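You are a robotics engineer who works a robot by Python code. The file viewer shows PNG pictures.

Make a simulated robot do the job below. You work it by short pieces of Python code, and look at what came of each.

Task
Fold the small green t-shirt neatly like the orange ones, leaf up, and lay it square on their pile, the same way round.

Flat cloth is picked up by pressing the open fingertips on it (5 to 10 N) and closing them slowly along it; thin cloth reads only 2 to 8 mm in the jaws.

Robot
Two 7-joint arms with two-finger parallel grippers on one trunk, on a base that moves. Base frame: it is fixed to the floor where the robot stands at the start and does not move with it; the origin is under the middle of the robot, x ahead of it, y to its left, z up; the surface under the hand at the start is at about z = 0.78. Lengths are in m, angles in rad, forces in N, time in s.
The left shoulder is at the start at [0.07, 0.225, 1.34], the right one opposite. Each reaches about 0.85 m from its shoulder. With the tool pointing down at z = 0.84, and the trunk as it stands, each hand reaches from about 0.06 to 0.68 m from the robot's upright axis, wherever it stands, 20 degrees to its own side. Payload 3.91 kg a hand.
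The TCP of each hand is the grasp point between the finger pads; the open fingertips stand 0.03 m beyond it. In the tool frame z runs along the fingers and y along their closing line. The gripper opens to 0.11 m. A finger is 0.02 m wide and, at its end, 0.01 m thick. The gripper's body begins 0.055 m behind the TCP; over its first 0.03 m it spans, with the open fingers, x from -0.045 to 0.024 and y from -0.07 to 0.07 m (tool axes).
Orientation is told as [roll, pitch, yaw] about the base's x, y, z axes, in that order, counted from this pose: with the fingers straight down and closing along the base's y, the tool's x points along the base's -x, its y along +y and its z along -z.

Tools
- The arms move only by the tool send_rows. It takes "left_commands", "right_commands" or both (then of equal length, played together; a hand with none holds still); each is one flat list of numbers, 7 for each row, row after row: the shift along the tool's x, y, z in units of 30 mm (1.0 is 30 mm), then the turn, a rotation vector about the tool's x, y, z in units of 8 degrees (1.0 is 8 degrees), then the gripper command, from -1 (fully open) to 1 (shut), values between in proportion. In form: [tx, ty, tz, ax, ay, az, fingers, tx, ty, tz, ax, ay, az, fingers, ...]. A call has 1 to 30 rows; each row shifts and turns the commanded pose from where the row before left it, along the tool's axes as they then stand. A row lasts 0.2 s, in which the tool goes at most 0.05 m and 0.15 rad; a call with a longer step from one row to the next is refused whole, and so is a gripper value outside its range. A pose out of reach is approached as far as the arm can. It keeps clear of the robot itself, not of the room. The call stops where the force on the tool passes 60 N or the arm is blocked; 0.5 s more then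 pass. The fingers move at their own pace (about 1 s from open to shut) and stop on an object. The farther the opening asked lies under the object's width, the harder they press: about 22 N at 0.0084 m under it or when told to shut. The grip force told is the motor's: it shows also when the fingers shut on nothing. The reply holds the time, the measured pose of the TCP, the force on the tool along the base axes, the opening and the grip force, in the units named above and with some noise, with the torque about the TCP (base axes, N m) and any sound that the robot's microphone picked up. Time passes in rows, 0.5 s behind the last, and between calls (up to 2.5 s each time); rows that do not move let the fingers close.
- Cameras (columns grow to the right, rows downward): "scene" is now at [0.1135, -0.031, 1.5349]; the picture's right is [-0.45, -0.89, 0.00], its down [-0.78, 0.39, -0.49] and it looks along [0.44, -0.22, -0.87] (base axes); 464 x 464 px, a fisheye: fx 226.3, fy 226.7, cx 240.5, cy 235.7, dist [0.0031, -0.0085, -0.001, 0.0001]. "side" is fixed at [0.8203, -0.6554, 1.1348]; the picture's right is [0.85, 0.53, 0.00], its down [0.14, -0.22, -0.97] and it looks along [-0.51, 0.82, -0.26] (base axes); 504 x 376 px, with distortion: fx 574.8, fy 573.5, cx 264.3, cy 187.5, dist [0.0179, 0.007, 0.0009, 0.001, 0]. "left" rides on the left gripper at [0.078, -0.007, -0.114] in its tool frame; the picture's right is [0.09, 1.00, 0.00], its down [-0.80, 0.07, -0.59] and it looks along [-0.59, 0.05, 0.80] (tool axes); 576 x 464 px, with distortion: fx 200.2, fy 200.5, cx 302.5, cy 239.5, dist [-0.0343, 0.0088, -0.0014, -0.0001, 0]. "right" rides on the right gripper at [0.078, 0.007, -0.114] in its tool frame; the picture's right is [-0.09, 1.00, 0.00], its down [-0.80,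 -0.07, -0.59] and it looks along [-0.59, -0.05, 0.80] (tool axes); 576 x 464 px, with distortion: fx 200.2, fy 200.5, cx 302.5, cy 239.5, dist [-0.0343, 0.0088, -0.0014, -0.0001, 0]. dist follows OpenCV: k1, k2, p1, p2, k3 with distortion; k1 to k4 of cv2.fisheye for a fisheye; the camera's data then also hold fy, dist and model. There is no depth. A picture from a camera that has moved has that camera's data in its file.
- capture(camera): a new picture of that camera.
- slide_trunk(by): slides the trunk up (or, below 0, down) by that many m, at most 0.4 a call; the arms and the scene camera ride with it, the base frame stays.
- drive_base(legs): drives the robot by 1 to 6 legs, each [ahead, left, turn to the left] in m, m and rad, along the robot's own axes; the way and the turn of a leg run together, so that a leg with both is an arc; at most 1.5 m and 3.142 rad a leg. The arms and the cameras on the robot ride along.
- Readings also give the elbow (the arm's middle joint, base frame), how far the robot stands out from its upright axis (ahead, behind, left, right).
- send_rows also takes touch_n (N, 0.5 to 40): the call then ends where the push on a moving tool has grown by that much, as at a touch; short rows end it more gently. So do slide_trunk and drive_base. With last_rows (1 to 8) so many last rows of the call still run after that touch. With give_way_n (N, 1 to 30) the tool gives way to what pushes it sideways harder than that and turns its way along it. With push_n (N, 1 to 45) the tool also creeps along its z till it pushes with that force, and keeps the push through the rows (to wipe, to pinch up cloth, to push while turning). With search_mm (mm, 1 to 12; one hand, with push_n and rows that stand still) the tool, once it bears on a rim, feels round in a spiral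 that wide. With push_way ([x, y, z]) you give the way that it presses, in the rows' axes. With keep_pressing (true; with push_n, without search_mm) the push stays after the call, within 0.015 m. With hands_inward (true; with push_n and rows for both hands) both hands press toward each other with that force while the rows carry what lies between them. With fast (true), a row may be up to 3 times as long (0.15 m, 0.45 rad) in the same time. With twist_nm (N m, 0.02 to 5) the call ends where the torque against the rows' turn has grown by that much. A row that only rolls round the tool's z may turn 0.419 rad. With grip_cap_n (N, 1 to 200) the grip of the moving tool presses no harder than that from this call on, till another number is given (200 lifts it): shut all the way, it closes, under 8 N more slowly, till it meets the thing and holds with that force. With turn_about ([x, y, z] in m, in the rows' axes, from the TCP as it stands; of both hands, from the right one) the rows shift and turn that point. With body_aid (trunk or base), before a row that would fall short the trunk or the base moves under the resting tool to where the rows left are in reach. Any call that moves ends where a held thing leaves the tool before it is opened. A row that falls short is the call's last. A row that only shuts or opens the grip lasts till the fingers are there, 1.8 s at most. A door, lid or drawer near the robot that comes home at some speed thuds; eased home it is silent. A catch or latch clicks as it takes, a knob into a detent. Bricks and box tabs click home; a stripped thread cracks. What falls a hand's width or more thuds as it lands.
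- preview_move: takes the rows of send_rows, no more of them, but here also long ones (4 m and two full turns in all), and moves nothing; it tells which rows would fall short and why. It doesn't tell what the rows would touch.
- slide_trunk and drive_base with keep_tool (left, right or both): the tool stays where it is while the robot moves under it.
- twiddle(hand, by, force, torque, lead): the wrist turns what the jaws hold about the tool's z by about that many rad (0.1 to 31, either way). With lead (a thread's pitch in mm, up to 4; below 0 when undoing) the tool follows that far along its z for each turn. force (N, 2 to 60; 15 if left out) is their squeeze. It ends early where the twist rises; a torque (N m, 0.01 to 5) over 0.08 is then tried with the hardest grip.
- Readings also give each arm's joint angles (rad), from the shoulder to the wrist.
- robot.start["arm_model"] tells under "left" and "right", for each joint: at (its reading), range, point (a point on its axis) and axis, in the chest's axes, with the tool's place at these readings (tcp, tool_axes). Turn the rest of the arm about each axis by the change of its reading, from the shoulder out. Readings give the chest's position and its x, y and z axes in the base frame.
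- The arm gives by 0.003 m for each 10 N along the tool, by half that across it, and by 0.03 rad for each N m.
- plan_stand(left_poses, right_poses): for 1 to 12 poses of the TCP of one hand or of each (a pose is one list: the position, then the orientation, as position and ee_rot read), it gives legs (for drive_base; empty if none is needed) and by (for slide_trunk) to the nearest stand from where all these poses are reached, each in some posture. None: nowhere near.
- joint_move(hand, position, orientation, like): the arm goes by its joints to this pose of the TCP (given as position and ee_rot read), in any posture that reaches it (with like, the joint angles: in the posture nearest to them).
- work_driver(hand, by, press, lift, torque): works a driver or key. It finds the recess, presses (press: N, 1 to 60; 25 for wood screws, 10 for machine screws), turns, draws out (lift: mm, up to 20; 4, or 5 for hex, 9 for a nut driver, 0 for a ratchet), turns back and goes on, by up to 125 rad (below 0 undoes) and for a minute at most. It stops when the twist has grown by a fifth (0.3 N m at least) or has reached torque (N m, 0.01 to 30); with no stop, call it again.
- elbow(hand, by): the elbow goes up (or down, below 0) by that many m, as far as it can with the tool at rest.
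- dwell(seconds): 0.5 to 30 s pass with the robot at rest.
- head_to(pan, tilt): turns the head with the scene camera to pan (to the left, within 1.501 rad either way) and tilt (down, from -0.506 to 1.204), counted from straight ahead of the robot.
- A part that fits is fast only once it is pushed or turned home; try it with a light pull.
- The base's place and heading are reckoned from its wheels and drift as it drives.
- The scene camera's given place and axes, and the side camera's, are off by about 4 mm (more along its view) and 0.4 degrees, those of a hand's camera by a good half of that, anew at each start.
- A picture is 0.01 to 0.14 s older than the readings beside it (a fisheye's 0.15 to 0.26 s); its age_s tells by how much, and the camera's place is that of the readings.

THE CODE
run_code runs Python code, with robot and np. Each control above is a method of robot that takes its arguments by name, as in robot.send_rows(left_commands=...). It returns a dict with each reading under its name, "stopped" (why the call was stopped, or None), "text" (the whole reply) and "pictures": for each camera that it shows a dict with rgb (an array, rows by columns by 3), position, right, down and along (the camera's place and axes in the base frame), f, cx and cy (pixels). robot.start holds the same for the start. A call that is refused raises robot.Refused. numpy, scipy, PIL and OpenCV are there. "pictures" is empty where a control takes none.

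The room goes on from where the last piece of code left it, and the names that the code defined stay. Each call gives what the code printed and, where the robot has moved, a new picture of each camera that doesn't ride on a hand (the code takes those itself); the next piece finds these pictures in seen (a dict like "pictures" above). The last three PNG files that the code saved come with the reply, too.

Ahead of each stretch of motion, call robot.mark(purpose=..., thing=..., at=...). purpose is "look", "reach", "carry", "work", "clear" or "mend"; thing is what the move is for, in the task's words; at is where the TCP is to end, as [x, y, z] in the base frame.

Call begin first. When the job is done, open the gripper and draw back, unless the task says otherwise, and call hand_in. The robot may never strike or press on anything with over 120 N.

Request:
begin()

```text
The code runs in /workdir/runs/start0.
time_s: 0.0
left_position: [0.5948, 0.1514, 0.9928]
left_ee_rot: [0.0, 0.0, 0.0]
left_ft_force: [0.0, 0.0, 0.0]
left_moment: [0.0, 0.0, 0.0]
left_finger_gap: 0.11
left_finger_force: 0.0
left_joint angles: [0.606, -0.161, 0.133, 1.23, -0.702, -1.894, 0.658]
left_elbow: [0.255, 0.18, 1.107]
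right_position: [0.3956, -0.2646, 1.1167]
right_ee_rot: [0.0, 0.0, 0.0]
right_ft_force: [0.0, 0.0, 0.0]
right_moment: [0.0, 0.0, 0.0]
right_finger_gap: 0.11
right_finger_force: 0.0
right_joint angles: [-0.602, 2.278, 0.534, 2.19, -1.073, 0.344, 2.672]
right_elbow: [0.199, -0.446, 1.497]
trunk travel left (down, up): [-0.835, 0.105]
robot x, y, heading: [-0.0008, -0.002, -0.001]
stands out: [0.65, 0.26, 0.29, 0.53]
chest position: [0.0031, -0.0009, 1.3419]
chest axes: [[1.0, 0.0, -0.0023], [0.0, 1.0, 0.0007], [0.0023, -0.0007, 1.0]]
head pan, tilt: [-0.463, 1.051]
at 0 s; pictures: scene, side
```

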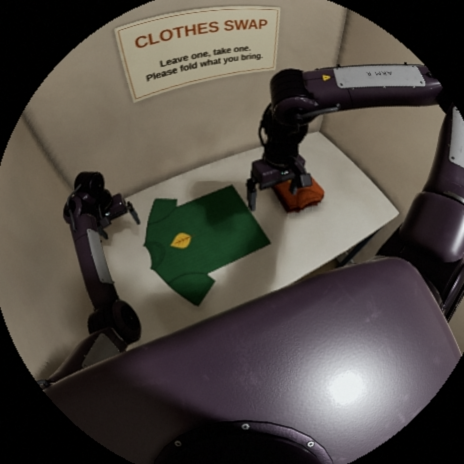

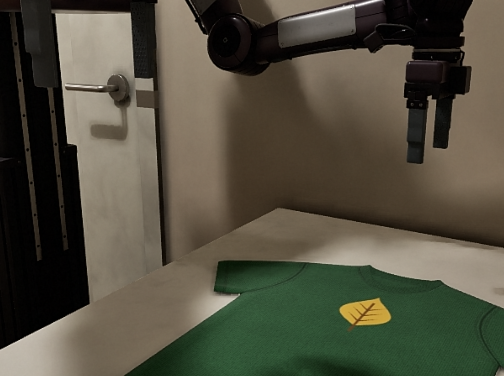

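```python
import numpy as np, cv2
from PIL import Image
print(robot.start.keys())
P={}
for c in ['scene','side','left','right']:
    r=robot.capture(camera=c)
    p=r['pictures'][c]; P[c]=p
    print(c,{k:v for k,v in p.items() if k!='rgb'})
def up(img,s,name):
    Image.fromarray(cv2.resize(img,None,fx=s,fy=s,interpolation=cv2.INTER_CUBIC)).save(name)
up(P['scene']['rgb'][120:340,110:410],4,'a.png')
up(P['left']['rgb'],2,'b.png')
up(P['right']['rgb'],2,'c.png')
print(robot.start['arm_model'])
```

```text
dict_keys(['stopped', 'text', 'time_s', 'left_position', 'left_ee_rot', 'left_ft_force', 'left_moment', 'left_finger_gap', 'left_finger_force', 'left_joint angles', 'left_elbow', 'right_position', 'right_ee_rot', 'right_ft_force', 'right_moment', 'right_finger_gap', 'right_finger_force', 'right_joint angles', 'right_elbow', 'trunk travel left (down, up)', 'robot x, y, heading', 'stands out', 'chest position', 'chest axes', 'head pan, tilt', 'pictures', 'arm_model'])
scene {'position': array([ 0.1135, -0.031 ,  1.5349]), 'right': array([-4.463e-01, -8.949e-01,  4.000e-04]), 'down': array([-0.778 ,  0.3877, -0.4944]), 'along': array([ 0.4422, -0.2209, -0.8693]), 'f': 226.3, 'cx': 240.5, 'cy': 235.7, 'fy': 226.7, 'dist': array([ 0.0031, -0.0085, -0.001 ,  0.0001]), 'model': 'fisheye', 'age_s': 0.233}
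side {'position': array([ 0.8203, -0.6554,  1.1348]), 'right': array([0.85  , 0.5268, 0.    ]), 'down': array([ 0.1374, -0.2217, -0.9654]), 'along': array([-0.5085,  0.8206, -0.2608]), 'f': 574.8, 'cx': 264.3, 'cy': 187.5, 'fy': 573.5, 'dist': array([0.0179, 0.007 , 0.0009, 0.001 , 0.    ]), 'model': 'radial', 'age_s': 0.068}
left {'position': array([0.5172, 0.1453, 1.1064]), 'right': array([-0.0888,  0.9961,  0.0019]), 'down': array([0.8016, 0.0703, 0.5937]), 'along': array([ 0.5913,  0.0543, -0.8047]), 'f': 200.2, 'cx': 302.5, 'cy': 239.5, 'fy': 200.5, 'dist': array([-0.0343,  0.0088, -0.0014, -0.0001,  0.    ]), 'model': 'radial', 'age_s': 0.08}
right {'position': array([ 0.3179, -0.257 ,  1.2307]), 'right': array([0.0881, 0.9961, 0.001 ]), 'down': array([ 0.8018, -0.0715,  0.5934]), 'along': array([ 0.5911, -0.0515, -0.805 ]), 'f': 200.2, 'cx': 302.5, 'cy': 239.5, 'fy': 200.5, 'dist': array([-0.0343,  0.0088, -0.0014, -0.0001,  0.    ]), 'model': 'radial', 'age_s': 0.074}
{'left': {'at': [0.60598, -0.1604, 0.13195, 1.22976, -0.70232, -1.89403, 0.65781], 'range': [[-1.15192, 2.96706], [-0.40143, 2.56563], [-2.56563, 2.56563], [0.03491, 2.51327], [-1.46608, 1.46608], [-2.00713, 2.00713], [-3.00197, 3.00197]], 'point': [[0.0669, 0.1559, -0.002], [0.0669, 0.2259, -0.002], [0.1177, 0.2115, -0.0749], [0.2526, 0.1804, -0.2341], [0.5333, 0.1963, -0.1828], [0.5895, 0.1528, -0.1587], [0.5897, 0.1528, -0.2137]], 'axis': [[0.0, -1.0, 0.0007], [0.8207, 0.0004, 0.5714], [-0.5641, 0.1602, 0.81], [0.0176, -0.9784, 0.2058], [-0.2554, 0.1946, 0.947], [-0.611, -0.7916, -0.0021], [-0.0041, 0.0005, 1.0]], 'slides': [False, False, False, False, False, False, False], 'tcp': [0.5902, 0.1527, -0.3487], 'tool_axes': [[-1.0, -0.0005, -0.0041], [-0.0005, 1.0, -0.0005], [0.0041, -0.0005, -1.0]]},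 'right': {'at': [-0.60144, 2.27835, 0.53407, 2.19091, -1.07408, 0.34366, 2.67227], 'range': [[-1.15192, 2.96706], [-0.40143, 2.56563], [-2.56563, 2.56563], [0.03491, 2.51327], [-1.46608, 1.46608], [-2.00713, 2.00713], [-3.00197, 3.00197]], 'point': [[0.0669, -0.1541, -0.0018], [0.0669, -0.2241, -0.0017], [0.0999, -0.2925, 0.0466], [0.1955, -0.4454, 0.1561], [0.367, -0.2513, 0.0354], [0.3898, -0.2629, -0.0351], [0.39, -0.2629, -0.0901]], 'axis': [[0.0, -1.0, 0.0007], [-0.8258, 0.0004, 0.564], [0.3666, -0.7596, 0.5373], [-0.0515, 0.56, 0.8269], [0.8382, -0.4259, 0.3406], [0.4528, 0.8916, 0.0007], [0.0039, -0.0012, -1.0]], 'slides': [False, False, False, False, False, False, False], 'tcp': [0.3905, -0.2631, -0.2251], 'tool_axes': [[-1.0, 0.0006, -0.0039], [0.0006, 1.0, -0.0012], [0.0039, -0.0012, -1.0]]}}
at 0 s; pictures: a.png, b.png, c.png
```

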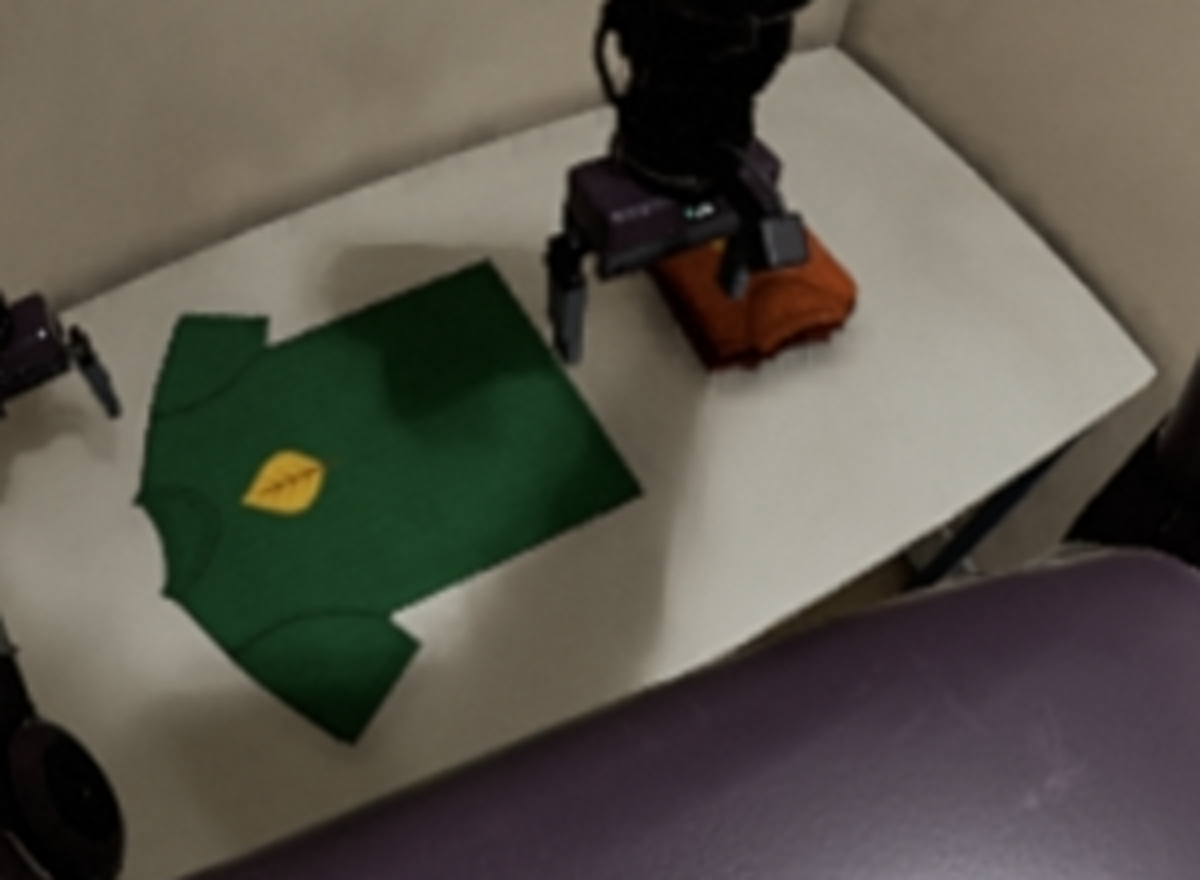

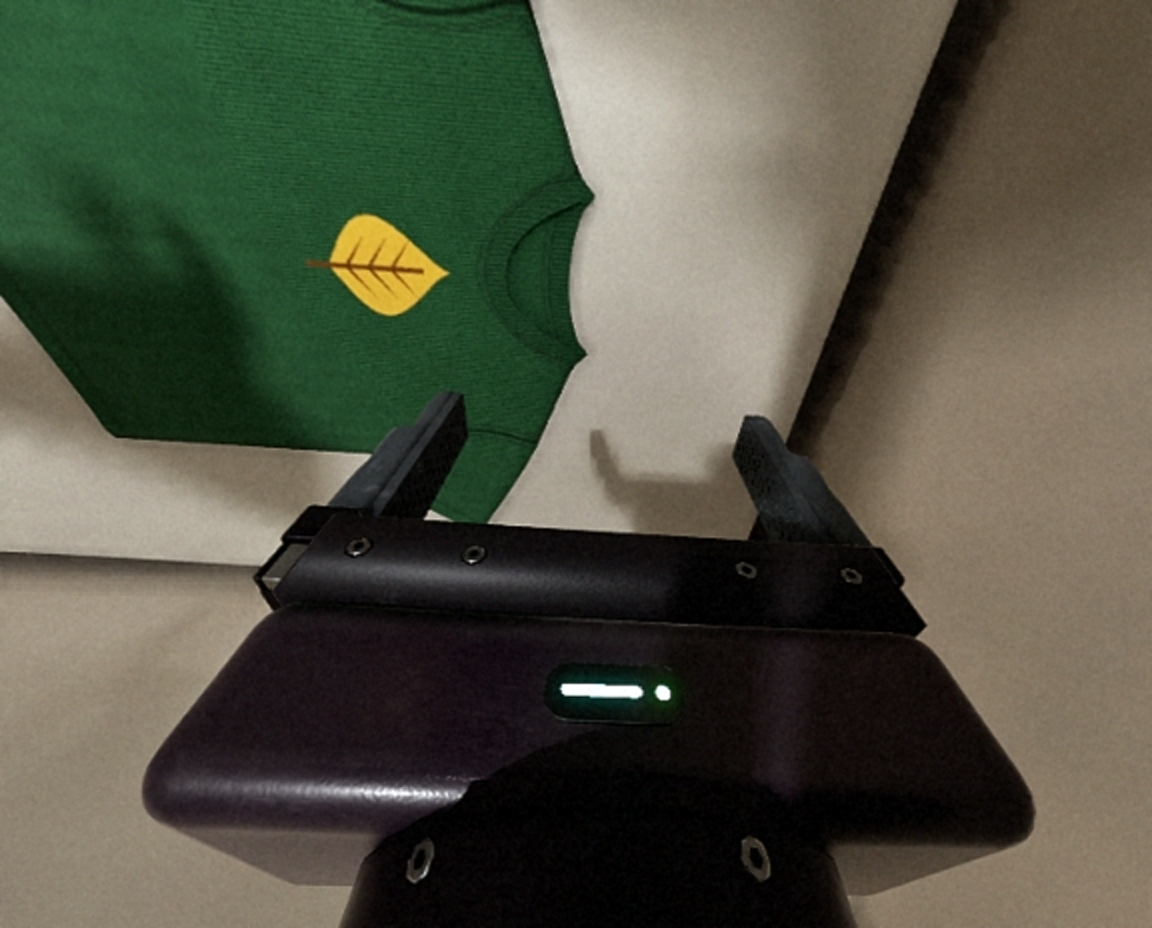

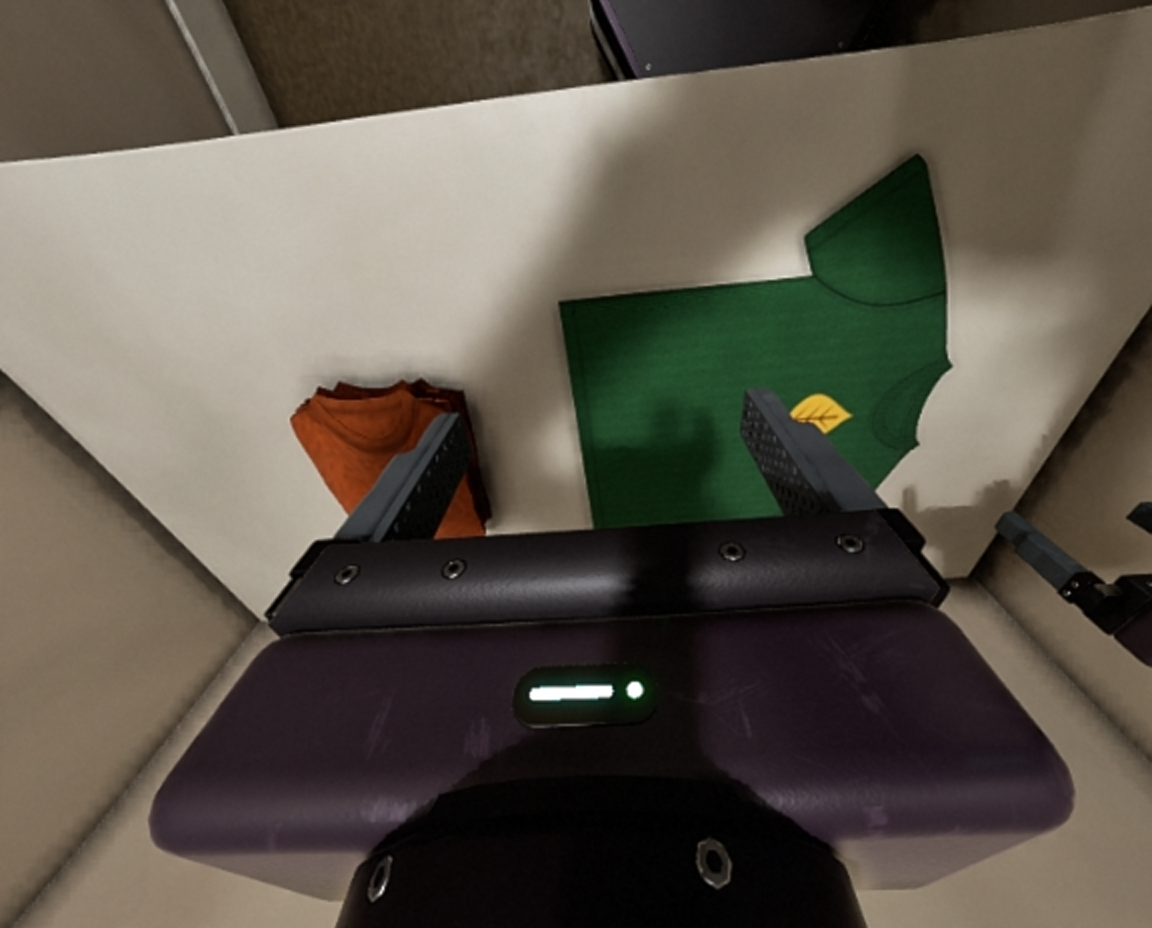

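```python
def proj(p,X):
    X=np.asarray(X,float); d=X-p['position']
    x=d@p['right']; y=d@p['down']; z=d@p['along']
    k=p['dist']
    if p['model']=='fisheye':
        r=np.hypot(x,y); th=np.arctan2(r,z)
        td=th*(1+k[0]*th**2+k[1]*th**4+k[2]*th**6+k[3]*th**8)
        s=td/np.maximum(r,1e-9)
        return np.stack([p['cx']+p['f']*x*s,p['cy']+p['fy']*y*s],-1)
    zz=np.where(z>1e-3,z,np.nan)
    a=x/zz;b=y/zz;r2=a*a+b*b
    r2=np.where(r2<5,r2,np.nan)
    rad=1+k[0]*r2+k[1]*r2**2+k[4]*r2**3
    xd=a*rad+2*k[2]*a*b+k[3]*(r2+2*a*a); yd=b*rad+k[2]*(r2+2*b*b)+2*k[3]*a*b
    return np.stack([p['cx']+p['f']*xd,p['cy']+p['fy']*yd],-1)
def ray(p,u,v):
    K=np.array([[p['f'],0,p['cx']],[0,p['fy'],p['cy']],[0,0,1.]])
    pt=np.array([[[u,v]]],float)
    if p['model']=='fisheye':
        n=cv2.fisheye.undistortPoints(pt,K,np.array(p['dist']))[0,0]
    else:
        n=cv2.undistortPointsIter(pt,K,np.array(p['dist']),None,None,(3,100,1e-9))[0,0] if hasattr(cv2,'undistortPointsIter') else cv2.undistortPoints(pt,K,np.array(p['dist']))[0,0]
    d=n[0]*p['right']+n[1]*p['down']+p['along']
    return d/np.linalg.norm(d)
def hit(p,u,v,z=0.78):
    d=ray(p,u,v); o=p['position']
    return o+d*(z-o[2])/d[2]
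def tri(obs):
    A=np.zeros((3,3));b=np.zeros(3)
    for p,u,v in obs:
        d=ray(p,u,v);M=np.eye(3)-np.outer(d,d);A+=M;b+=M@p['position']
    X=np.linalg.solve(A,b)
    return X,[np.round(proj(p,X)-[u,v],1) for p,u,v in obs]
def top(p,name=None,z=0.78,xr=(0.2,0.9),yr=(-0.7,0.35),res=0.001,grid=0.05,gain=1.0,marks=()):
    # picture up = +x, picture right = -y
    xs=np.arange(xr[1],xr[0],-res); ys=np.arange(yr[1],yr[0],-res)
    X,Y=np.meshgrid(xs,ys,indexing='ij')
    uv=proj(p,np.stack([X,Y,np.full_like(X,z)],-1)); uv=np.nan_to_num(uv,nan=-10).astype(np.float32)
    im=cv2.remap(p['rgb'],uv[...,0],uv[...,1],cv2.INTER_CUBIC)
    if gain!=1: im=(255*(im/255.)**(1/gain)).astype(np.uint8)
    im=np.ascontiguousarray(im)
    if grid:
        ov=im.copy()
        for x in np.arange(np.ceil(xr[0]/grid)*grid,xr[1],grid):
            r=int(round((xr[1]-x)/res)); cv2.line(ov,(0,r),(im.shape[1],r),(0,255,255),1); cv2.putText(im,'%.2f'%x,(2,r-2),0,0.4,(255,255,0),1);cv2.putText(ov,'%.2f'%x,(2,r-2),0,0.4,(255,255,0),1)
        for y in np.arange(np.ceil(yr[0]/grid)*grid,yr[1],grid):
            c=int(round((yr[1]-y)/res)); cv2.line(ov,(c,0),(c,im.shape[0]),(0,255,255),1); cv2.putText(im,'%.2f'%y,(c+2,12),0,0.4,(255,255,0),1);cv2.putText(ov,'%.2f'%y,(c+2,12),0,0.4,(255,255,0),1)
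        im=cv2.addWeighted(im,0.75,ov,0.25,0)
    for m in marks:
        cv2.circle(im,(int(round((yr[1]-m[1])/res)),int(round((xr[1]-m[0])/res))),3,(255,0,255),-1)
    if name: Image.fromarray(im).save(name)
    return im
top(P['scene'],'a.png',gain=1.3);top(P['right'],'b.png',gain=1.3);top(P['left'],'c.png',gain=1.3)
P0=dict(P)
```

```text
at 0 s; pictures: a.png, b.png, c.png
```

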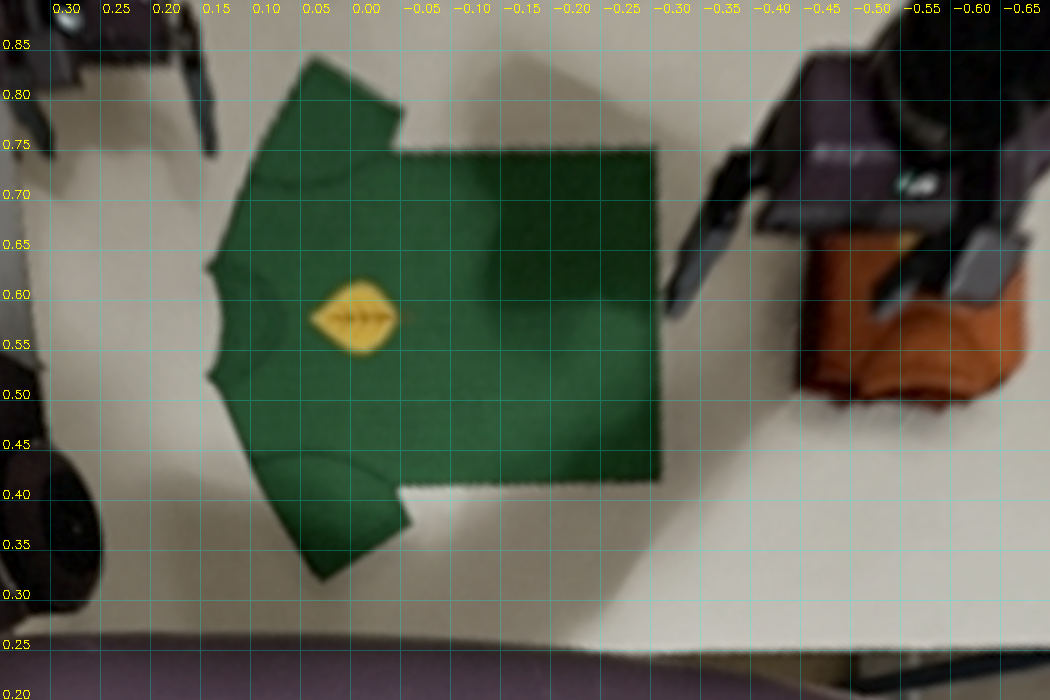

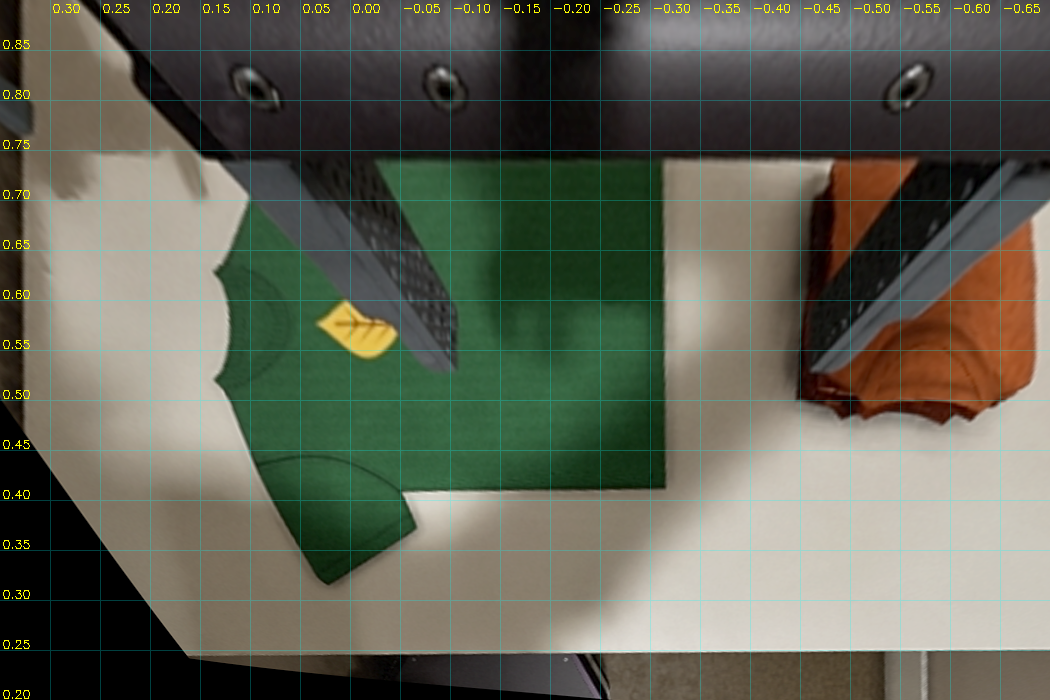

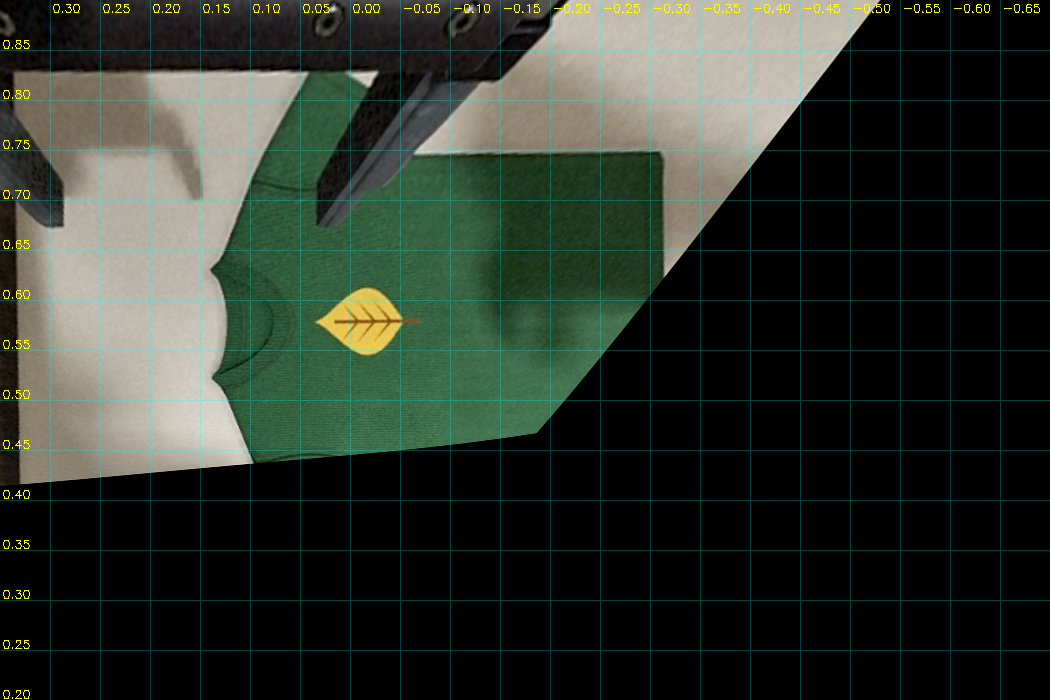

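```python
def avg(c,n=6):
    ps=[robot.capture(camera=c)['pictures'][c] for i in range(n)]
    p=dict(ps[-1]); p['rgb']=np.mean([q['rgb'].astype(float) for q in ps],0).round().astype(np.uint8); return p
for c in P0: P0[c]=avg(c)
def crop(p,u0,v0,u1,v1,s,name,gain=1.4):
    im=p['rgb'][v0:v1,u0:u1]; im=(255*(im/255.)**(1/gain)).astype(np.uint8)
    im=cv2.resize(im,None,fx=s,fy=s,interpolation=cv2.INTER_CUBIC)
    if name: Image.fromarray(im).save(name)
    return im
crop(P0['right'],135,175,265,280,8,'a.png',1.7)
crop(P0['scene'],260,165,340,225,12,'b.png',1.7)
crop(P0['side'],0,180,504,376,2.5,'c.png')
def leafc(p):
    im=p['rgb'].astype(int); m=(im[...,0]>130)&(im[...,1]>100)&(im[...,2]<0.55*im[...,1])
    n,l,st,ce=cv2.connectedComponentsWithStats(cv2.morphologyEx(m.astype(np.uint8),cv2.MORPH_CLOSE,np.ones((3,3),np.uint8)))
    i=1+np.argmax(st[1:,4]); return ce[i],st[i]
obs=[]
for c in ['scene','side','left']:
    ce,st=leafc(P0[c]); print(c,ce,st,hit(P0[c],*ce)); obs.append((P0[c],*ce))
print(tri(obs)); print(tri(obs[1:]))
```

```text
scene [181.15       240.48888889] [172 234  18  14 180] [ 0.58112793 -0.00723358  0.78      ]
side [365.46912351 312.2998008 ] [ 340  298   51   27 1004] [ 0.57178158 -0.00294721  0.78      ]
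left [190.91820728 132.36862745] [ 165  107   58   51 1785] [ 0.57710482 -0.01332475  0.78      ]
(array([ 0.57598747, -0.00952147,  0.78548951]), [array([0.6, 0.2]), array([ 1.3, -1. ]), array([0.8, 0. ])])
(array([ 0.57564795, -0.01128923,  0.78466001]), [array([0.5, 0. ]), array([-0.2, -0.5])])
at 0 s; pictures: a.png, b.png, c.png
```

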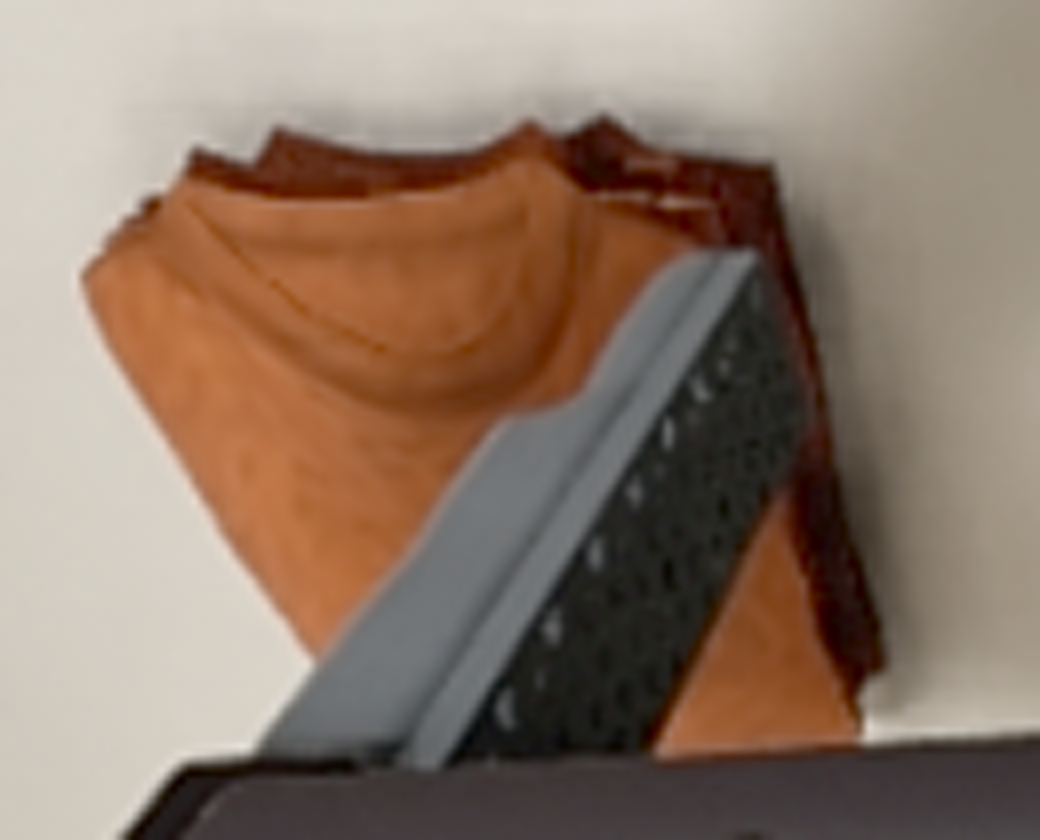

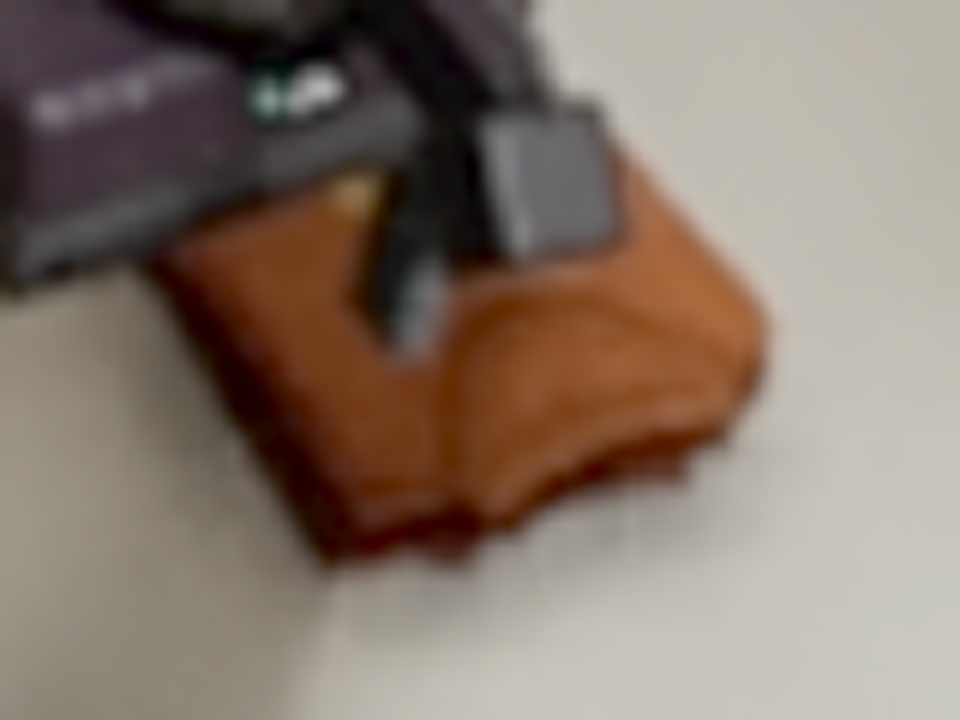

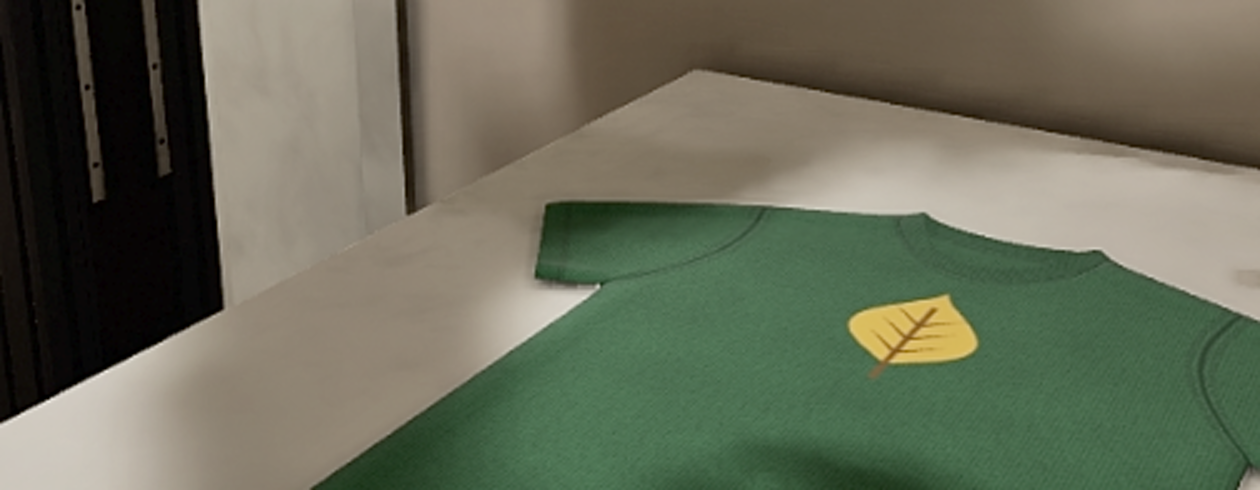

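```python
def cp(u0,v0,s,x,y): return (u0+(x+.5)/s-.5, v0+(y+.5)/s-.5)
R=lambda x,y: cp(135,175,8,x,y); S=lambda x,y: cp(260,165,12,x,y)
for n,a,b in [('colL',(530,122),(495,530)),('colR',(178,178),(730,428)),('low colL',(605,115),(465,565)),('low colR',(278,128),(690,485)),('corner',(775,165),(330,570))]:
    print(n,tri([(P0['right'],*R(*a)),(P0['scene'],*S(*b))]))
for z in [0.78,0.80,0.81,0.82,0.83]:
    print(z,[np.round(hit(P0['right'],*R(*a),z)[:2],3) for a in [(530,122),(178,178),(80,280),(315,660),(860,735),(790,500),(775,165),(885,665)]])
top(P0['right'],'a.png',z=0.82,xr=(0.42,0.8),yr=(-0.72,-0.38),res=0.0005,gain=1.7)
top(P0['scene'],'b.png',z=0.82,xr=(0.42,0.8),yr=(-0.72,-0.38),res=0.0005,gain=1.7)
top(P0['left'],'c.png',z=0.784,xr=(0.28,0.88),yr=(-0.35,0.18),res=0.0006,gain=1.5)
```

```text
colL (array([ 0.44019509, -0.44211775,  0.89673398]), [array([3.3, 0.4]), array([ 1.4, -0.3])])
colR (array([ 0.44809182, -0.54186391,  0.88483812]), [array([ 0.6, -0.4]), array([ 0.2, -0.2])])
low colL (array([ 0.45820731, -0.45348985,  0.84714501]), [array([1.5, 0.5]), array([0.7, 0. ])])
low colR (array([ 0.44988339, -0.53628392,  0.85392289]), [array([ 0.1, -0. ]), array([0., 0.])])
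corner (array([ 0.48569735, -0.42382808,  0.82530393]), [array([1.4, 1. ]), array([0.8, 0.3])])
0.78 [array([ 0.481, -0.514]), array([ 0.488, -0.63 ]), array([ 0.519, -0.68 ]), array([ 0.68, -0.68]), array([ 0.736, -0.483]), array([ 0.623, -0.477]), array([ 0.502, -0.445]), array([ 0.701, -0.463])]
0.8 [array([ 0.474, -0.503]), array([ 0.481, -0.614]), array([ 0.51 , -0.662]), array([ 0.664, -0.661]), array([ 0.717, -0.473]), array([ 0.61 , -0.467]), array([ 0.493, -0.437]), array([ 0.684, -0.454])]
0.81 [array([ 0.47 , -0.497]), array([ 0.477, -0.605]), array([ 0.505, -0.652]), array([ 0.656, -0.652]), array([ 0.708, -0.468]), array([ 0.603, -0.462]), array([ 0.489, -0.433]), array([ 0.676, -0.45 ])]
0.82 [array([ 0.467, -0.491]), array([ 0.473, -0.597]), array([ 0.501, -0.643]), array([ 0.648, -0.642]), array([ 0.699, -0.463]), array([ 0.596, -0.457]), array([ 0.485, -0.428]), array([ 0.667, -0.445])]
0.83 [array([ 0.463, -0.486]), array([ 0.469, -0.589]), array([ 0.496, -0.633]), array([ 0.64 , -0.633]), array([ 0.69 , -0.458]), array([ 0.59 , -0.452]), array([ 0.481, -0.424]), array([ 0.659, -0.441])]
at 0 s; pictures: a.png, b.png, c.png
```

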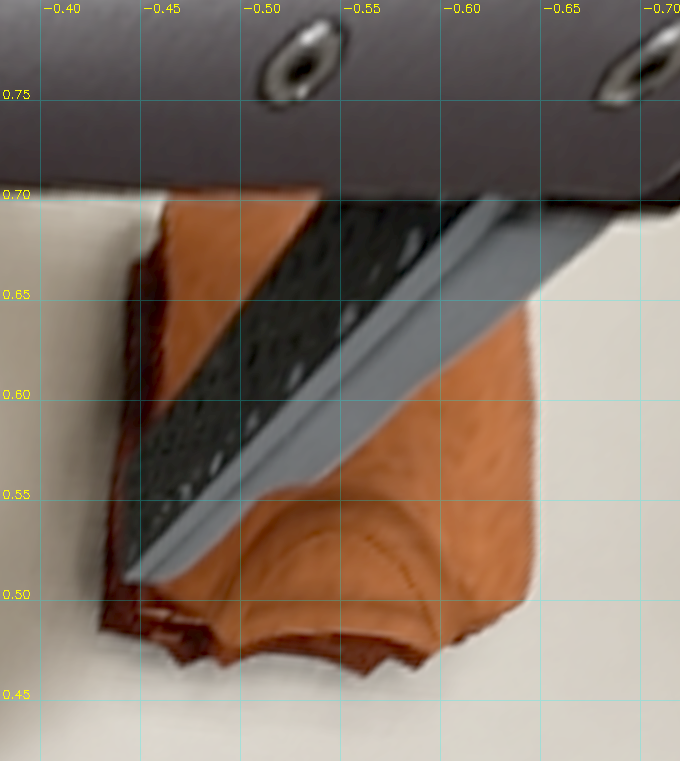

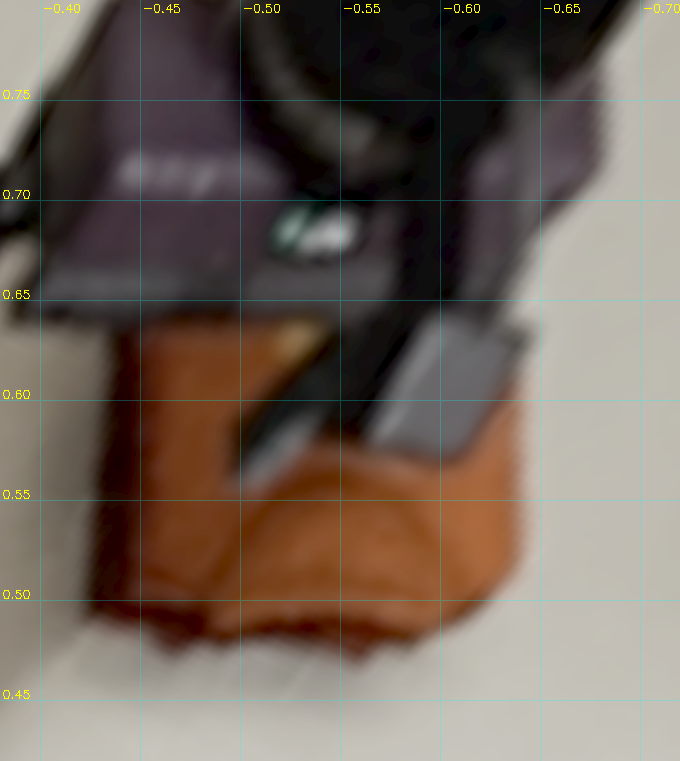

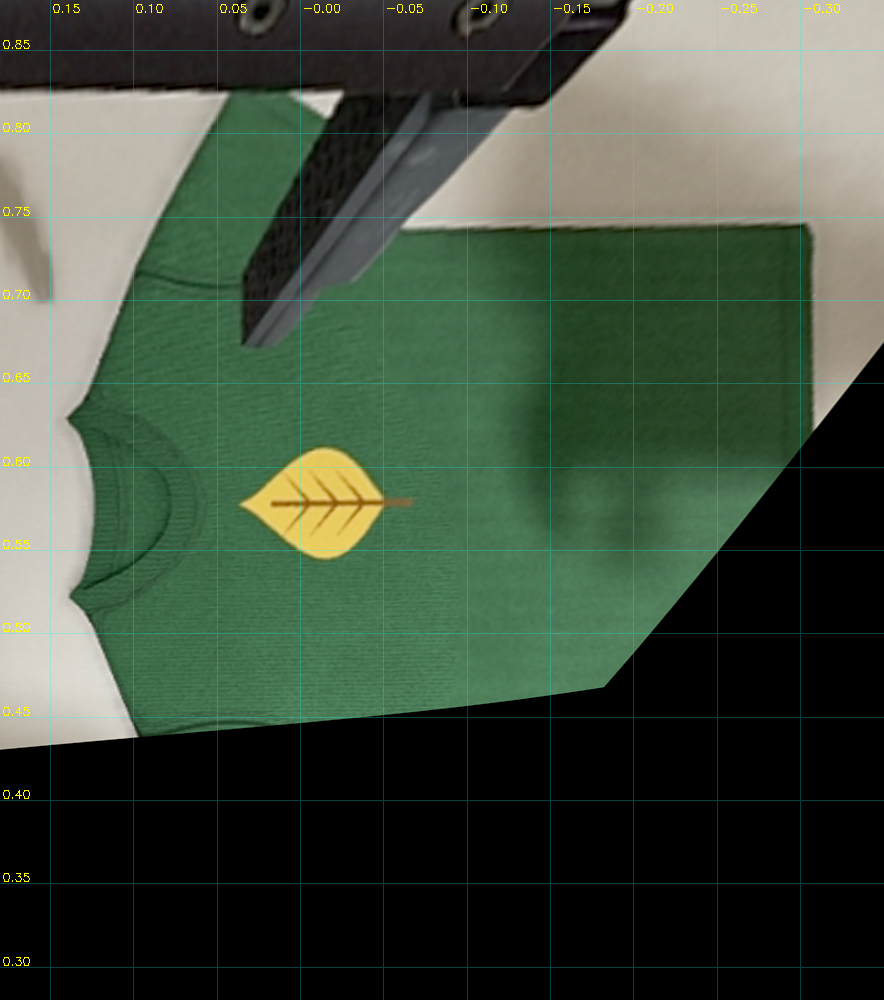

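```python
from scipy.spatial.transform import Rotation as Ro, Slerp
R0=np.diag([-1.,1,-1])
def Rm(rpy): return Ro.from_euler('xyz',rpy).as_matrix()@R0
def rpy(Rr): return Ro.from_matrix(Rr@R0.T).as_euler('xyz')
def rot(ax,deg): 
    ax=np.array(ax,float); return Ro.from_rotvec(ax/np.linalg.norm(ax)*np.radians(deg)).as_matrix()
def Y(deg): return rot([0,0,1],deg)@R0
def g2c(gap): return float(np.clip(1-2*gap/0.11,-1,1))
ST=dict(robot.start)
def upd(r):
    for k,v in r.items():
        if k!='pictures': ST[k]=v
    return r
def pose(h): return np.array(ST[h+'_position'],float),Rm(ST[h+'_ee_rot'])
def mkrows(start,seq):
    p,Rr=start; out=[]
    for (q,Q,gap) in seq:
        q=np.array(q,float)
        out+=list(Rr.T@(q-p)/0.03)+list(np.degrees(Ro.from_matrix(Rr.T@Q).as_rotvec())/8)+[g2c(gap)]
        p,Rr=q,Q
    return [float(x) for x in out]
def prev(L=None,Rt=None,off=(0,0,0)):
    kw={}; off=np.array(off,float)
    if L: kw['left_commands']=mkrows(pose('left'),[(np.array(a)-off,b,c) for a,b,c in L])
    if Rt: kw['right_commands']=mkrows(pose('right'),[(np.array(a)-off,b,c) for a,b,c in Rt])
    try:
        r=robot.preview_move(**kw); return r['text']
    except robot.Refused as e: return 'REFUSED '+str(e)
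for dz in [0,-0.1,-0.15,-0.2]:
  for x in [0.483,0.671]:
    print(dz,x,prev([([x,0.09,0.88],Y(-90),0.04),([x,0.09,0.808],Y(-90),0.04)],[([x,-0.29,0.88],Y(90),0.04),([x,-0.29,0.808],Y(90),0.04)],off=(0,0,dz)))
```

```text
0 0.483 left hand would fall short: row 1, 2 (row 1: the arm would meet the robot's body; short by 0.16 m and 1.484 rad; another posture of the arm reaches the last pose; with body_aid the robot looks for a place from which the rows are in reach)
right hand would fall short: row 1, 2 (row 1: joint 1, 2 at its end (1 is at the shoulder); short by 0.059 m and 0.349 rad; another posture of the arm reaches the last pose; with body_aid the robot looks for a place from which the rows are in reach)
0 0.671 left hand would fall short: row 1, 2 (row 1: the arm is stretched; short by 0.012 m and 0.105 rad; the last pose is in reach with the trunk moved by -0.1 m; with body_aid the robot looks for a place from which the rows are in reach)
right hand would fall short: row 1, 2 (row 1: joint 1, 2 at its end (1 is at the shoulder); short by 0.183 m and 0.785 rad; the last pose is in reach with the trunk moved by -0.1 m; with body_aid the robot looks for a place from which the rows are in reach)
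-0.1 0.483 left hand would fall short: row 1, 2 (row 1: the arm would meet the robot's body; short by 0.128 m and 1.571 rad; another posture of the arm reaches the last pose; with body_aid the robot looks for a place from which the rows are in reach)
right hand would fall short: row 2 (row 2: joint 1, 2 at its end (1 is at the shoulder); short by 0.037 m and 0.0 rad; another posture of the arm reaches the last pose; with body_aid the robot looks for a place from which the rows are in reach)
-0.1 0.671 left hand would fall short: row 1, 2 (row 1: the arm would meet the robot's body; short by 0.089 m and 1.431 rad; another posture of the arm reaches the last pose; with body_aid the robot looks for a place from which the rows are in reach)
right hand would fall short: row 1, 2 (row 1: joint 1, 2 at its end (1 is at the shoulder); short by 0.126 m and 0.646 rad; another posture of the arm reaches the last pose; with body_aid the robot looks for a place from which the rows are in reach)
-0.15 0.483 left hand would fall short: row 1, 2 (row 1: the arm would meet the robot's body; short by 0.133 m and 1.571 rad; another posture of the arm reaches the last pose; with body_aid the robot looks for a place from which the rows are in reach)
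-0.15 0.671 left hand would fall short: row 1, 2 (row 1: the arm would meet the robot's body; short by 0.098 m and 1.484 rad; another posture of the arm reaches the last pose; with body_aid the robot looks for a place from which the rows are in reach)
right hand would fall short: row 1, 2 (row 1: joint 1, 2 at its end (1 is at the shoulder); short by 0.105 m and 0.576 rad; another posture of the arm reaches the last pose; with body_aid the robot looks for a place from which the rows are in reach)
-0.2 0.483 left hand would fall short: row 1, 2 (row 1: the arm would meet the robot's body; short by 0.155 m and 1.571 rad; another posture of the arm reaches the last pose; with body_aid the robot looks for a place from which the rows are in reach)
-0.2 0.671 left hand would fall short: row 1, 2 (row 1: the arm would meet the robot's body; short by 0.123 m and 1.484 rad; another posture of the arm reaches the last pose; with body_aid the robot looks for a place from which the rows are in reach)
right hand would fall short: row 1, 2 (row 1: joint 1, 2 at its end (1 is at the shoulder); short by 0.091 m and 0.506 rad; another posture of the arm reaches the last pose; with body_aid the robot looks for a place from which the rows are in reach)
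at 0 s; pictures: scene, side
```

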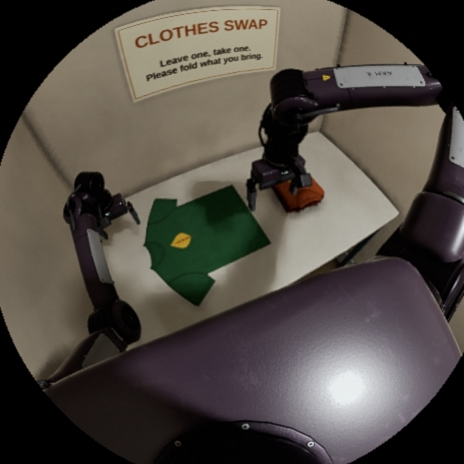

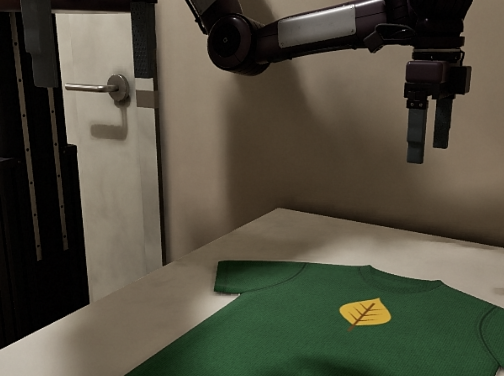

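```python
from scipy.optimize import least_squares
AM=robot.start['arm_model']
def rv(a,t):
    K=np.array([[0,-a[2],a[1]],[a[2],0,-a[0]],[-a[1],a[0],0]]); return np.eye(3)+np.sin(t)*K+(1-np.cos(t))*K@K
MD={h:dict(at=np.array(AM[h]['at']),pt=np.array(AM[h]['point']),ax=np.array([np.array(a)/np.linalg.norm(a) for a in AM[h]['axis']]),tcp=np.array(AM[h]['tcp']),T=np.array(AM[h]['tool_axes']).T,rg=np.array(AM[h]['range'])) for h in AM}
def fk(h,q,chest=None):
    m=MD[h]; Rr=np.eye(3); t=np.zeros(3); pts=[];axs=[]
    for i in range(7):
        pts.append(Rr@m['pt'][i]+t); axs.append(Rr@m['ax'][i])
        A=rv(m['ax'][i],q[i]-m['at'][i]); t=t+Rr@(m['pt'][i]-A@m['pt'][i]); Rr=Rr@A
    c=np.array(ST['chest position'] if chest is None else chest)
    return Rr@m['tcp']+t+c, Rr@m['T'], np.array(pts)+c, np.array(axs)
def ik(h,p,Rt,q0,chest=None,it=80,marg=0.03):
    q=np.array(q0,float); rg=MD[h]['rg']; lo=rg[:,0]+marg; hi=rg[:,1]-marg
    for k in range(it):
        x,Rr,pts,axs=fk(h,q,chest)
        e=np.r_[np.array(p)-x,0.3*Ro.from_matrix(Rt@Rr.T).as_rotvec()]
        if np.linalg.norm(e)<3e-4: break
        J=np.r_[np.cross(axs,x-pts).T,0.3*axs.T]
        w=np.ones(7)
        for _ in range(3):
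            Jw=J*w; dq=w*(Jw.T@np.linalg.solve(Jw@Jw.T+1e-4*np.eye(6),e))
            bad=((q<=lo+1e-6)&(dq<0))|((q>=hi-1e-6)&(dq>0))
            if not bad.any(): break
            w[bad]=0
        s=min(1,0.3/max(1e-9,np.abs(dq).max())); q=np.clip(q+s*dq,lo,hi)
    return q,np.linalg.norm(e)
for h in MD:
    x,Rr,pts,axs=fk(h,ST[h+'_joint angles']); print(h,x,np.round(pts,3))
    x,Rr,pts,axs=fk(h,np.zeros(7)); print('zero',np.round(x,3),np.round(Rr,2),np.round(pts,3),np.round(axs,2))
rng=np.random.default_rng(0)
def sols(h,p,Rt,chest=None,n=40):
    rg=MD[h]['rg']; out=[]
    for i in range(n):
        q,e=ik(h,p,Rt,rng.uniform(rg[:,0],rg[:,1]),chest)
        if e<1e-3: out.append(q)
    return out
for h,p,Rt in [('left',[0.671,0.09,0.808],Y(-90)),('right',[0.671,-0.29,0.808],Y(90))]:
    ch=[0.003,0,1.2]
    S_=sols(h,p,Rt,ch); S_.sort(key=lambda q:q[1])
    for q in S_[::2]: print(h,np.round(q,2),np.round(fk(h,q,ch)[2][3],2))
```

```text
left [0.59332146 0.15170701 0.99328106] [[0.07  0.155 1.34 ]
 [0.07  0.225 1.34 ]
 [0.121 0.211 1.267]
 [0.256 0.179 1.108]
 [0.536 0.195 1.159]
 [0.593 0.152 1.183]
 [0.593 0.152 1.128]]
zero [0.072 0.224 0.49 ] [[-1. -0.  0.]
 [-0.  1. -0.]
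 [-0. -0. -1.]] [[0.07  0.155 1.34 ]
 [0.07  0.225 1.34 ]
 [0.07  0.225 1.25 ]
 [0.091 0.225 1.04 ]
 [0.071 0.225 0.755]
 [0.071 0.225 0.68 ]
 [0.071 0.225 0.625]] [[ 0. -1.  0.]
 [ 1.  0.  0.]
 [-0.  0.  1.]
 [ 0. -1.  0.]
 [ 1.  0.  0.]
 [ 0. -1.  0.]
 [-0.  0.  1.]]
right [ 0.39385202 -0.26387278  1.11669927] [[ 0.07  -0.155  1.34 ]
 [ 0.07  -0.225  1.34 ]
 [ 0.103 -0.293  1.388]
 [ 0.199 -0.446  1.498]
 [ 0.37  -0.252  1.377]
 [ 0.393 -0.264  1.307]
 [ 0.393 -0.264  1.252]]
zero [ 0.072 -0.226  0.49 ] [[-1.  0.  0.]
 [ 0.  1. -0.]
 [-0. -0. -1.]] [[ 0.07  -0.155  1.34 ]
 [ 0.07  -0.225  1.34 ]
 [ 0.07  -0.225  1.25 ]
 [ 0.091 -0.225  1.04 ]
 [ 0.071 -0.225  0.755]
 [ 0.072 -0.225  0.68 ]
 [ 0.072 -0.225  0.625]] [[ 0. -1.  0.]
 [-1.  0. -0.]
 [ 0. -0. -1.]
 [-0. -1.  0.]
 [-1.  0. -0.]
 [-0. -1.  0.]
 [ 0. -0. -1.]]
left [ 1.2  -0.29  0.09  0.1   0.65 -1.25 -1.96] [0.35 0.14 1.11]
left [ 1.11 -0.28  0.01  0.25  0.62 -1.33 -1.92] [0.34 0.14 1.09]
left [ 0.96 -0.2  -0.13  0.52  0.15 -1.49 -1.49] [0.32 0.16 1.05]
left [ 1.22 -0.13 -0.26  0.08 -0.64 -1.24 -0.74] [0.36 0.18 1.12]
right [ 0.88  0.1   0.08  0.66 -0.13 -1.55 -1.57] [ 0.31 -0.25  1.02]
right [ 1.03  0.19 -0.01  0.41 -0.74 -1.41 -0.99] [ 0.33 -0.28  1.06]
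right [ 1.09  0.21 -0.09  0.31 -0.83 -1.33 -0.9 ] [ 0.34 -0.28  1.08]
at 0 s; pictures: none, as the robot has not moved
```

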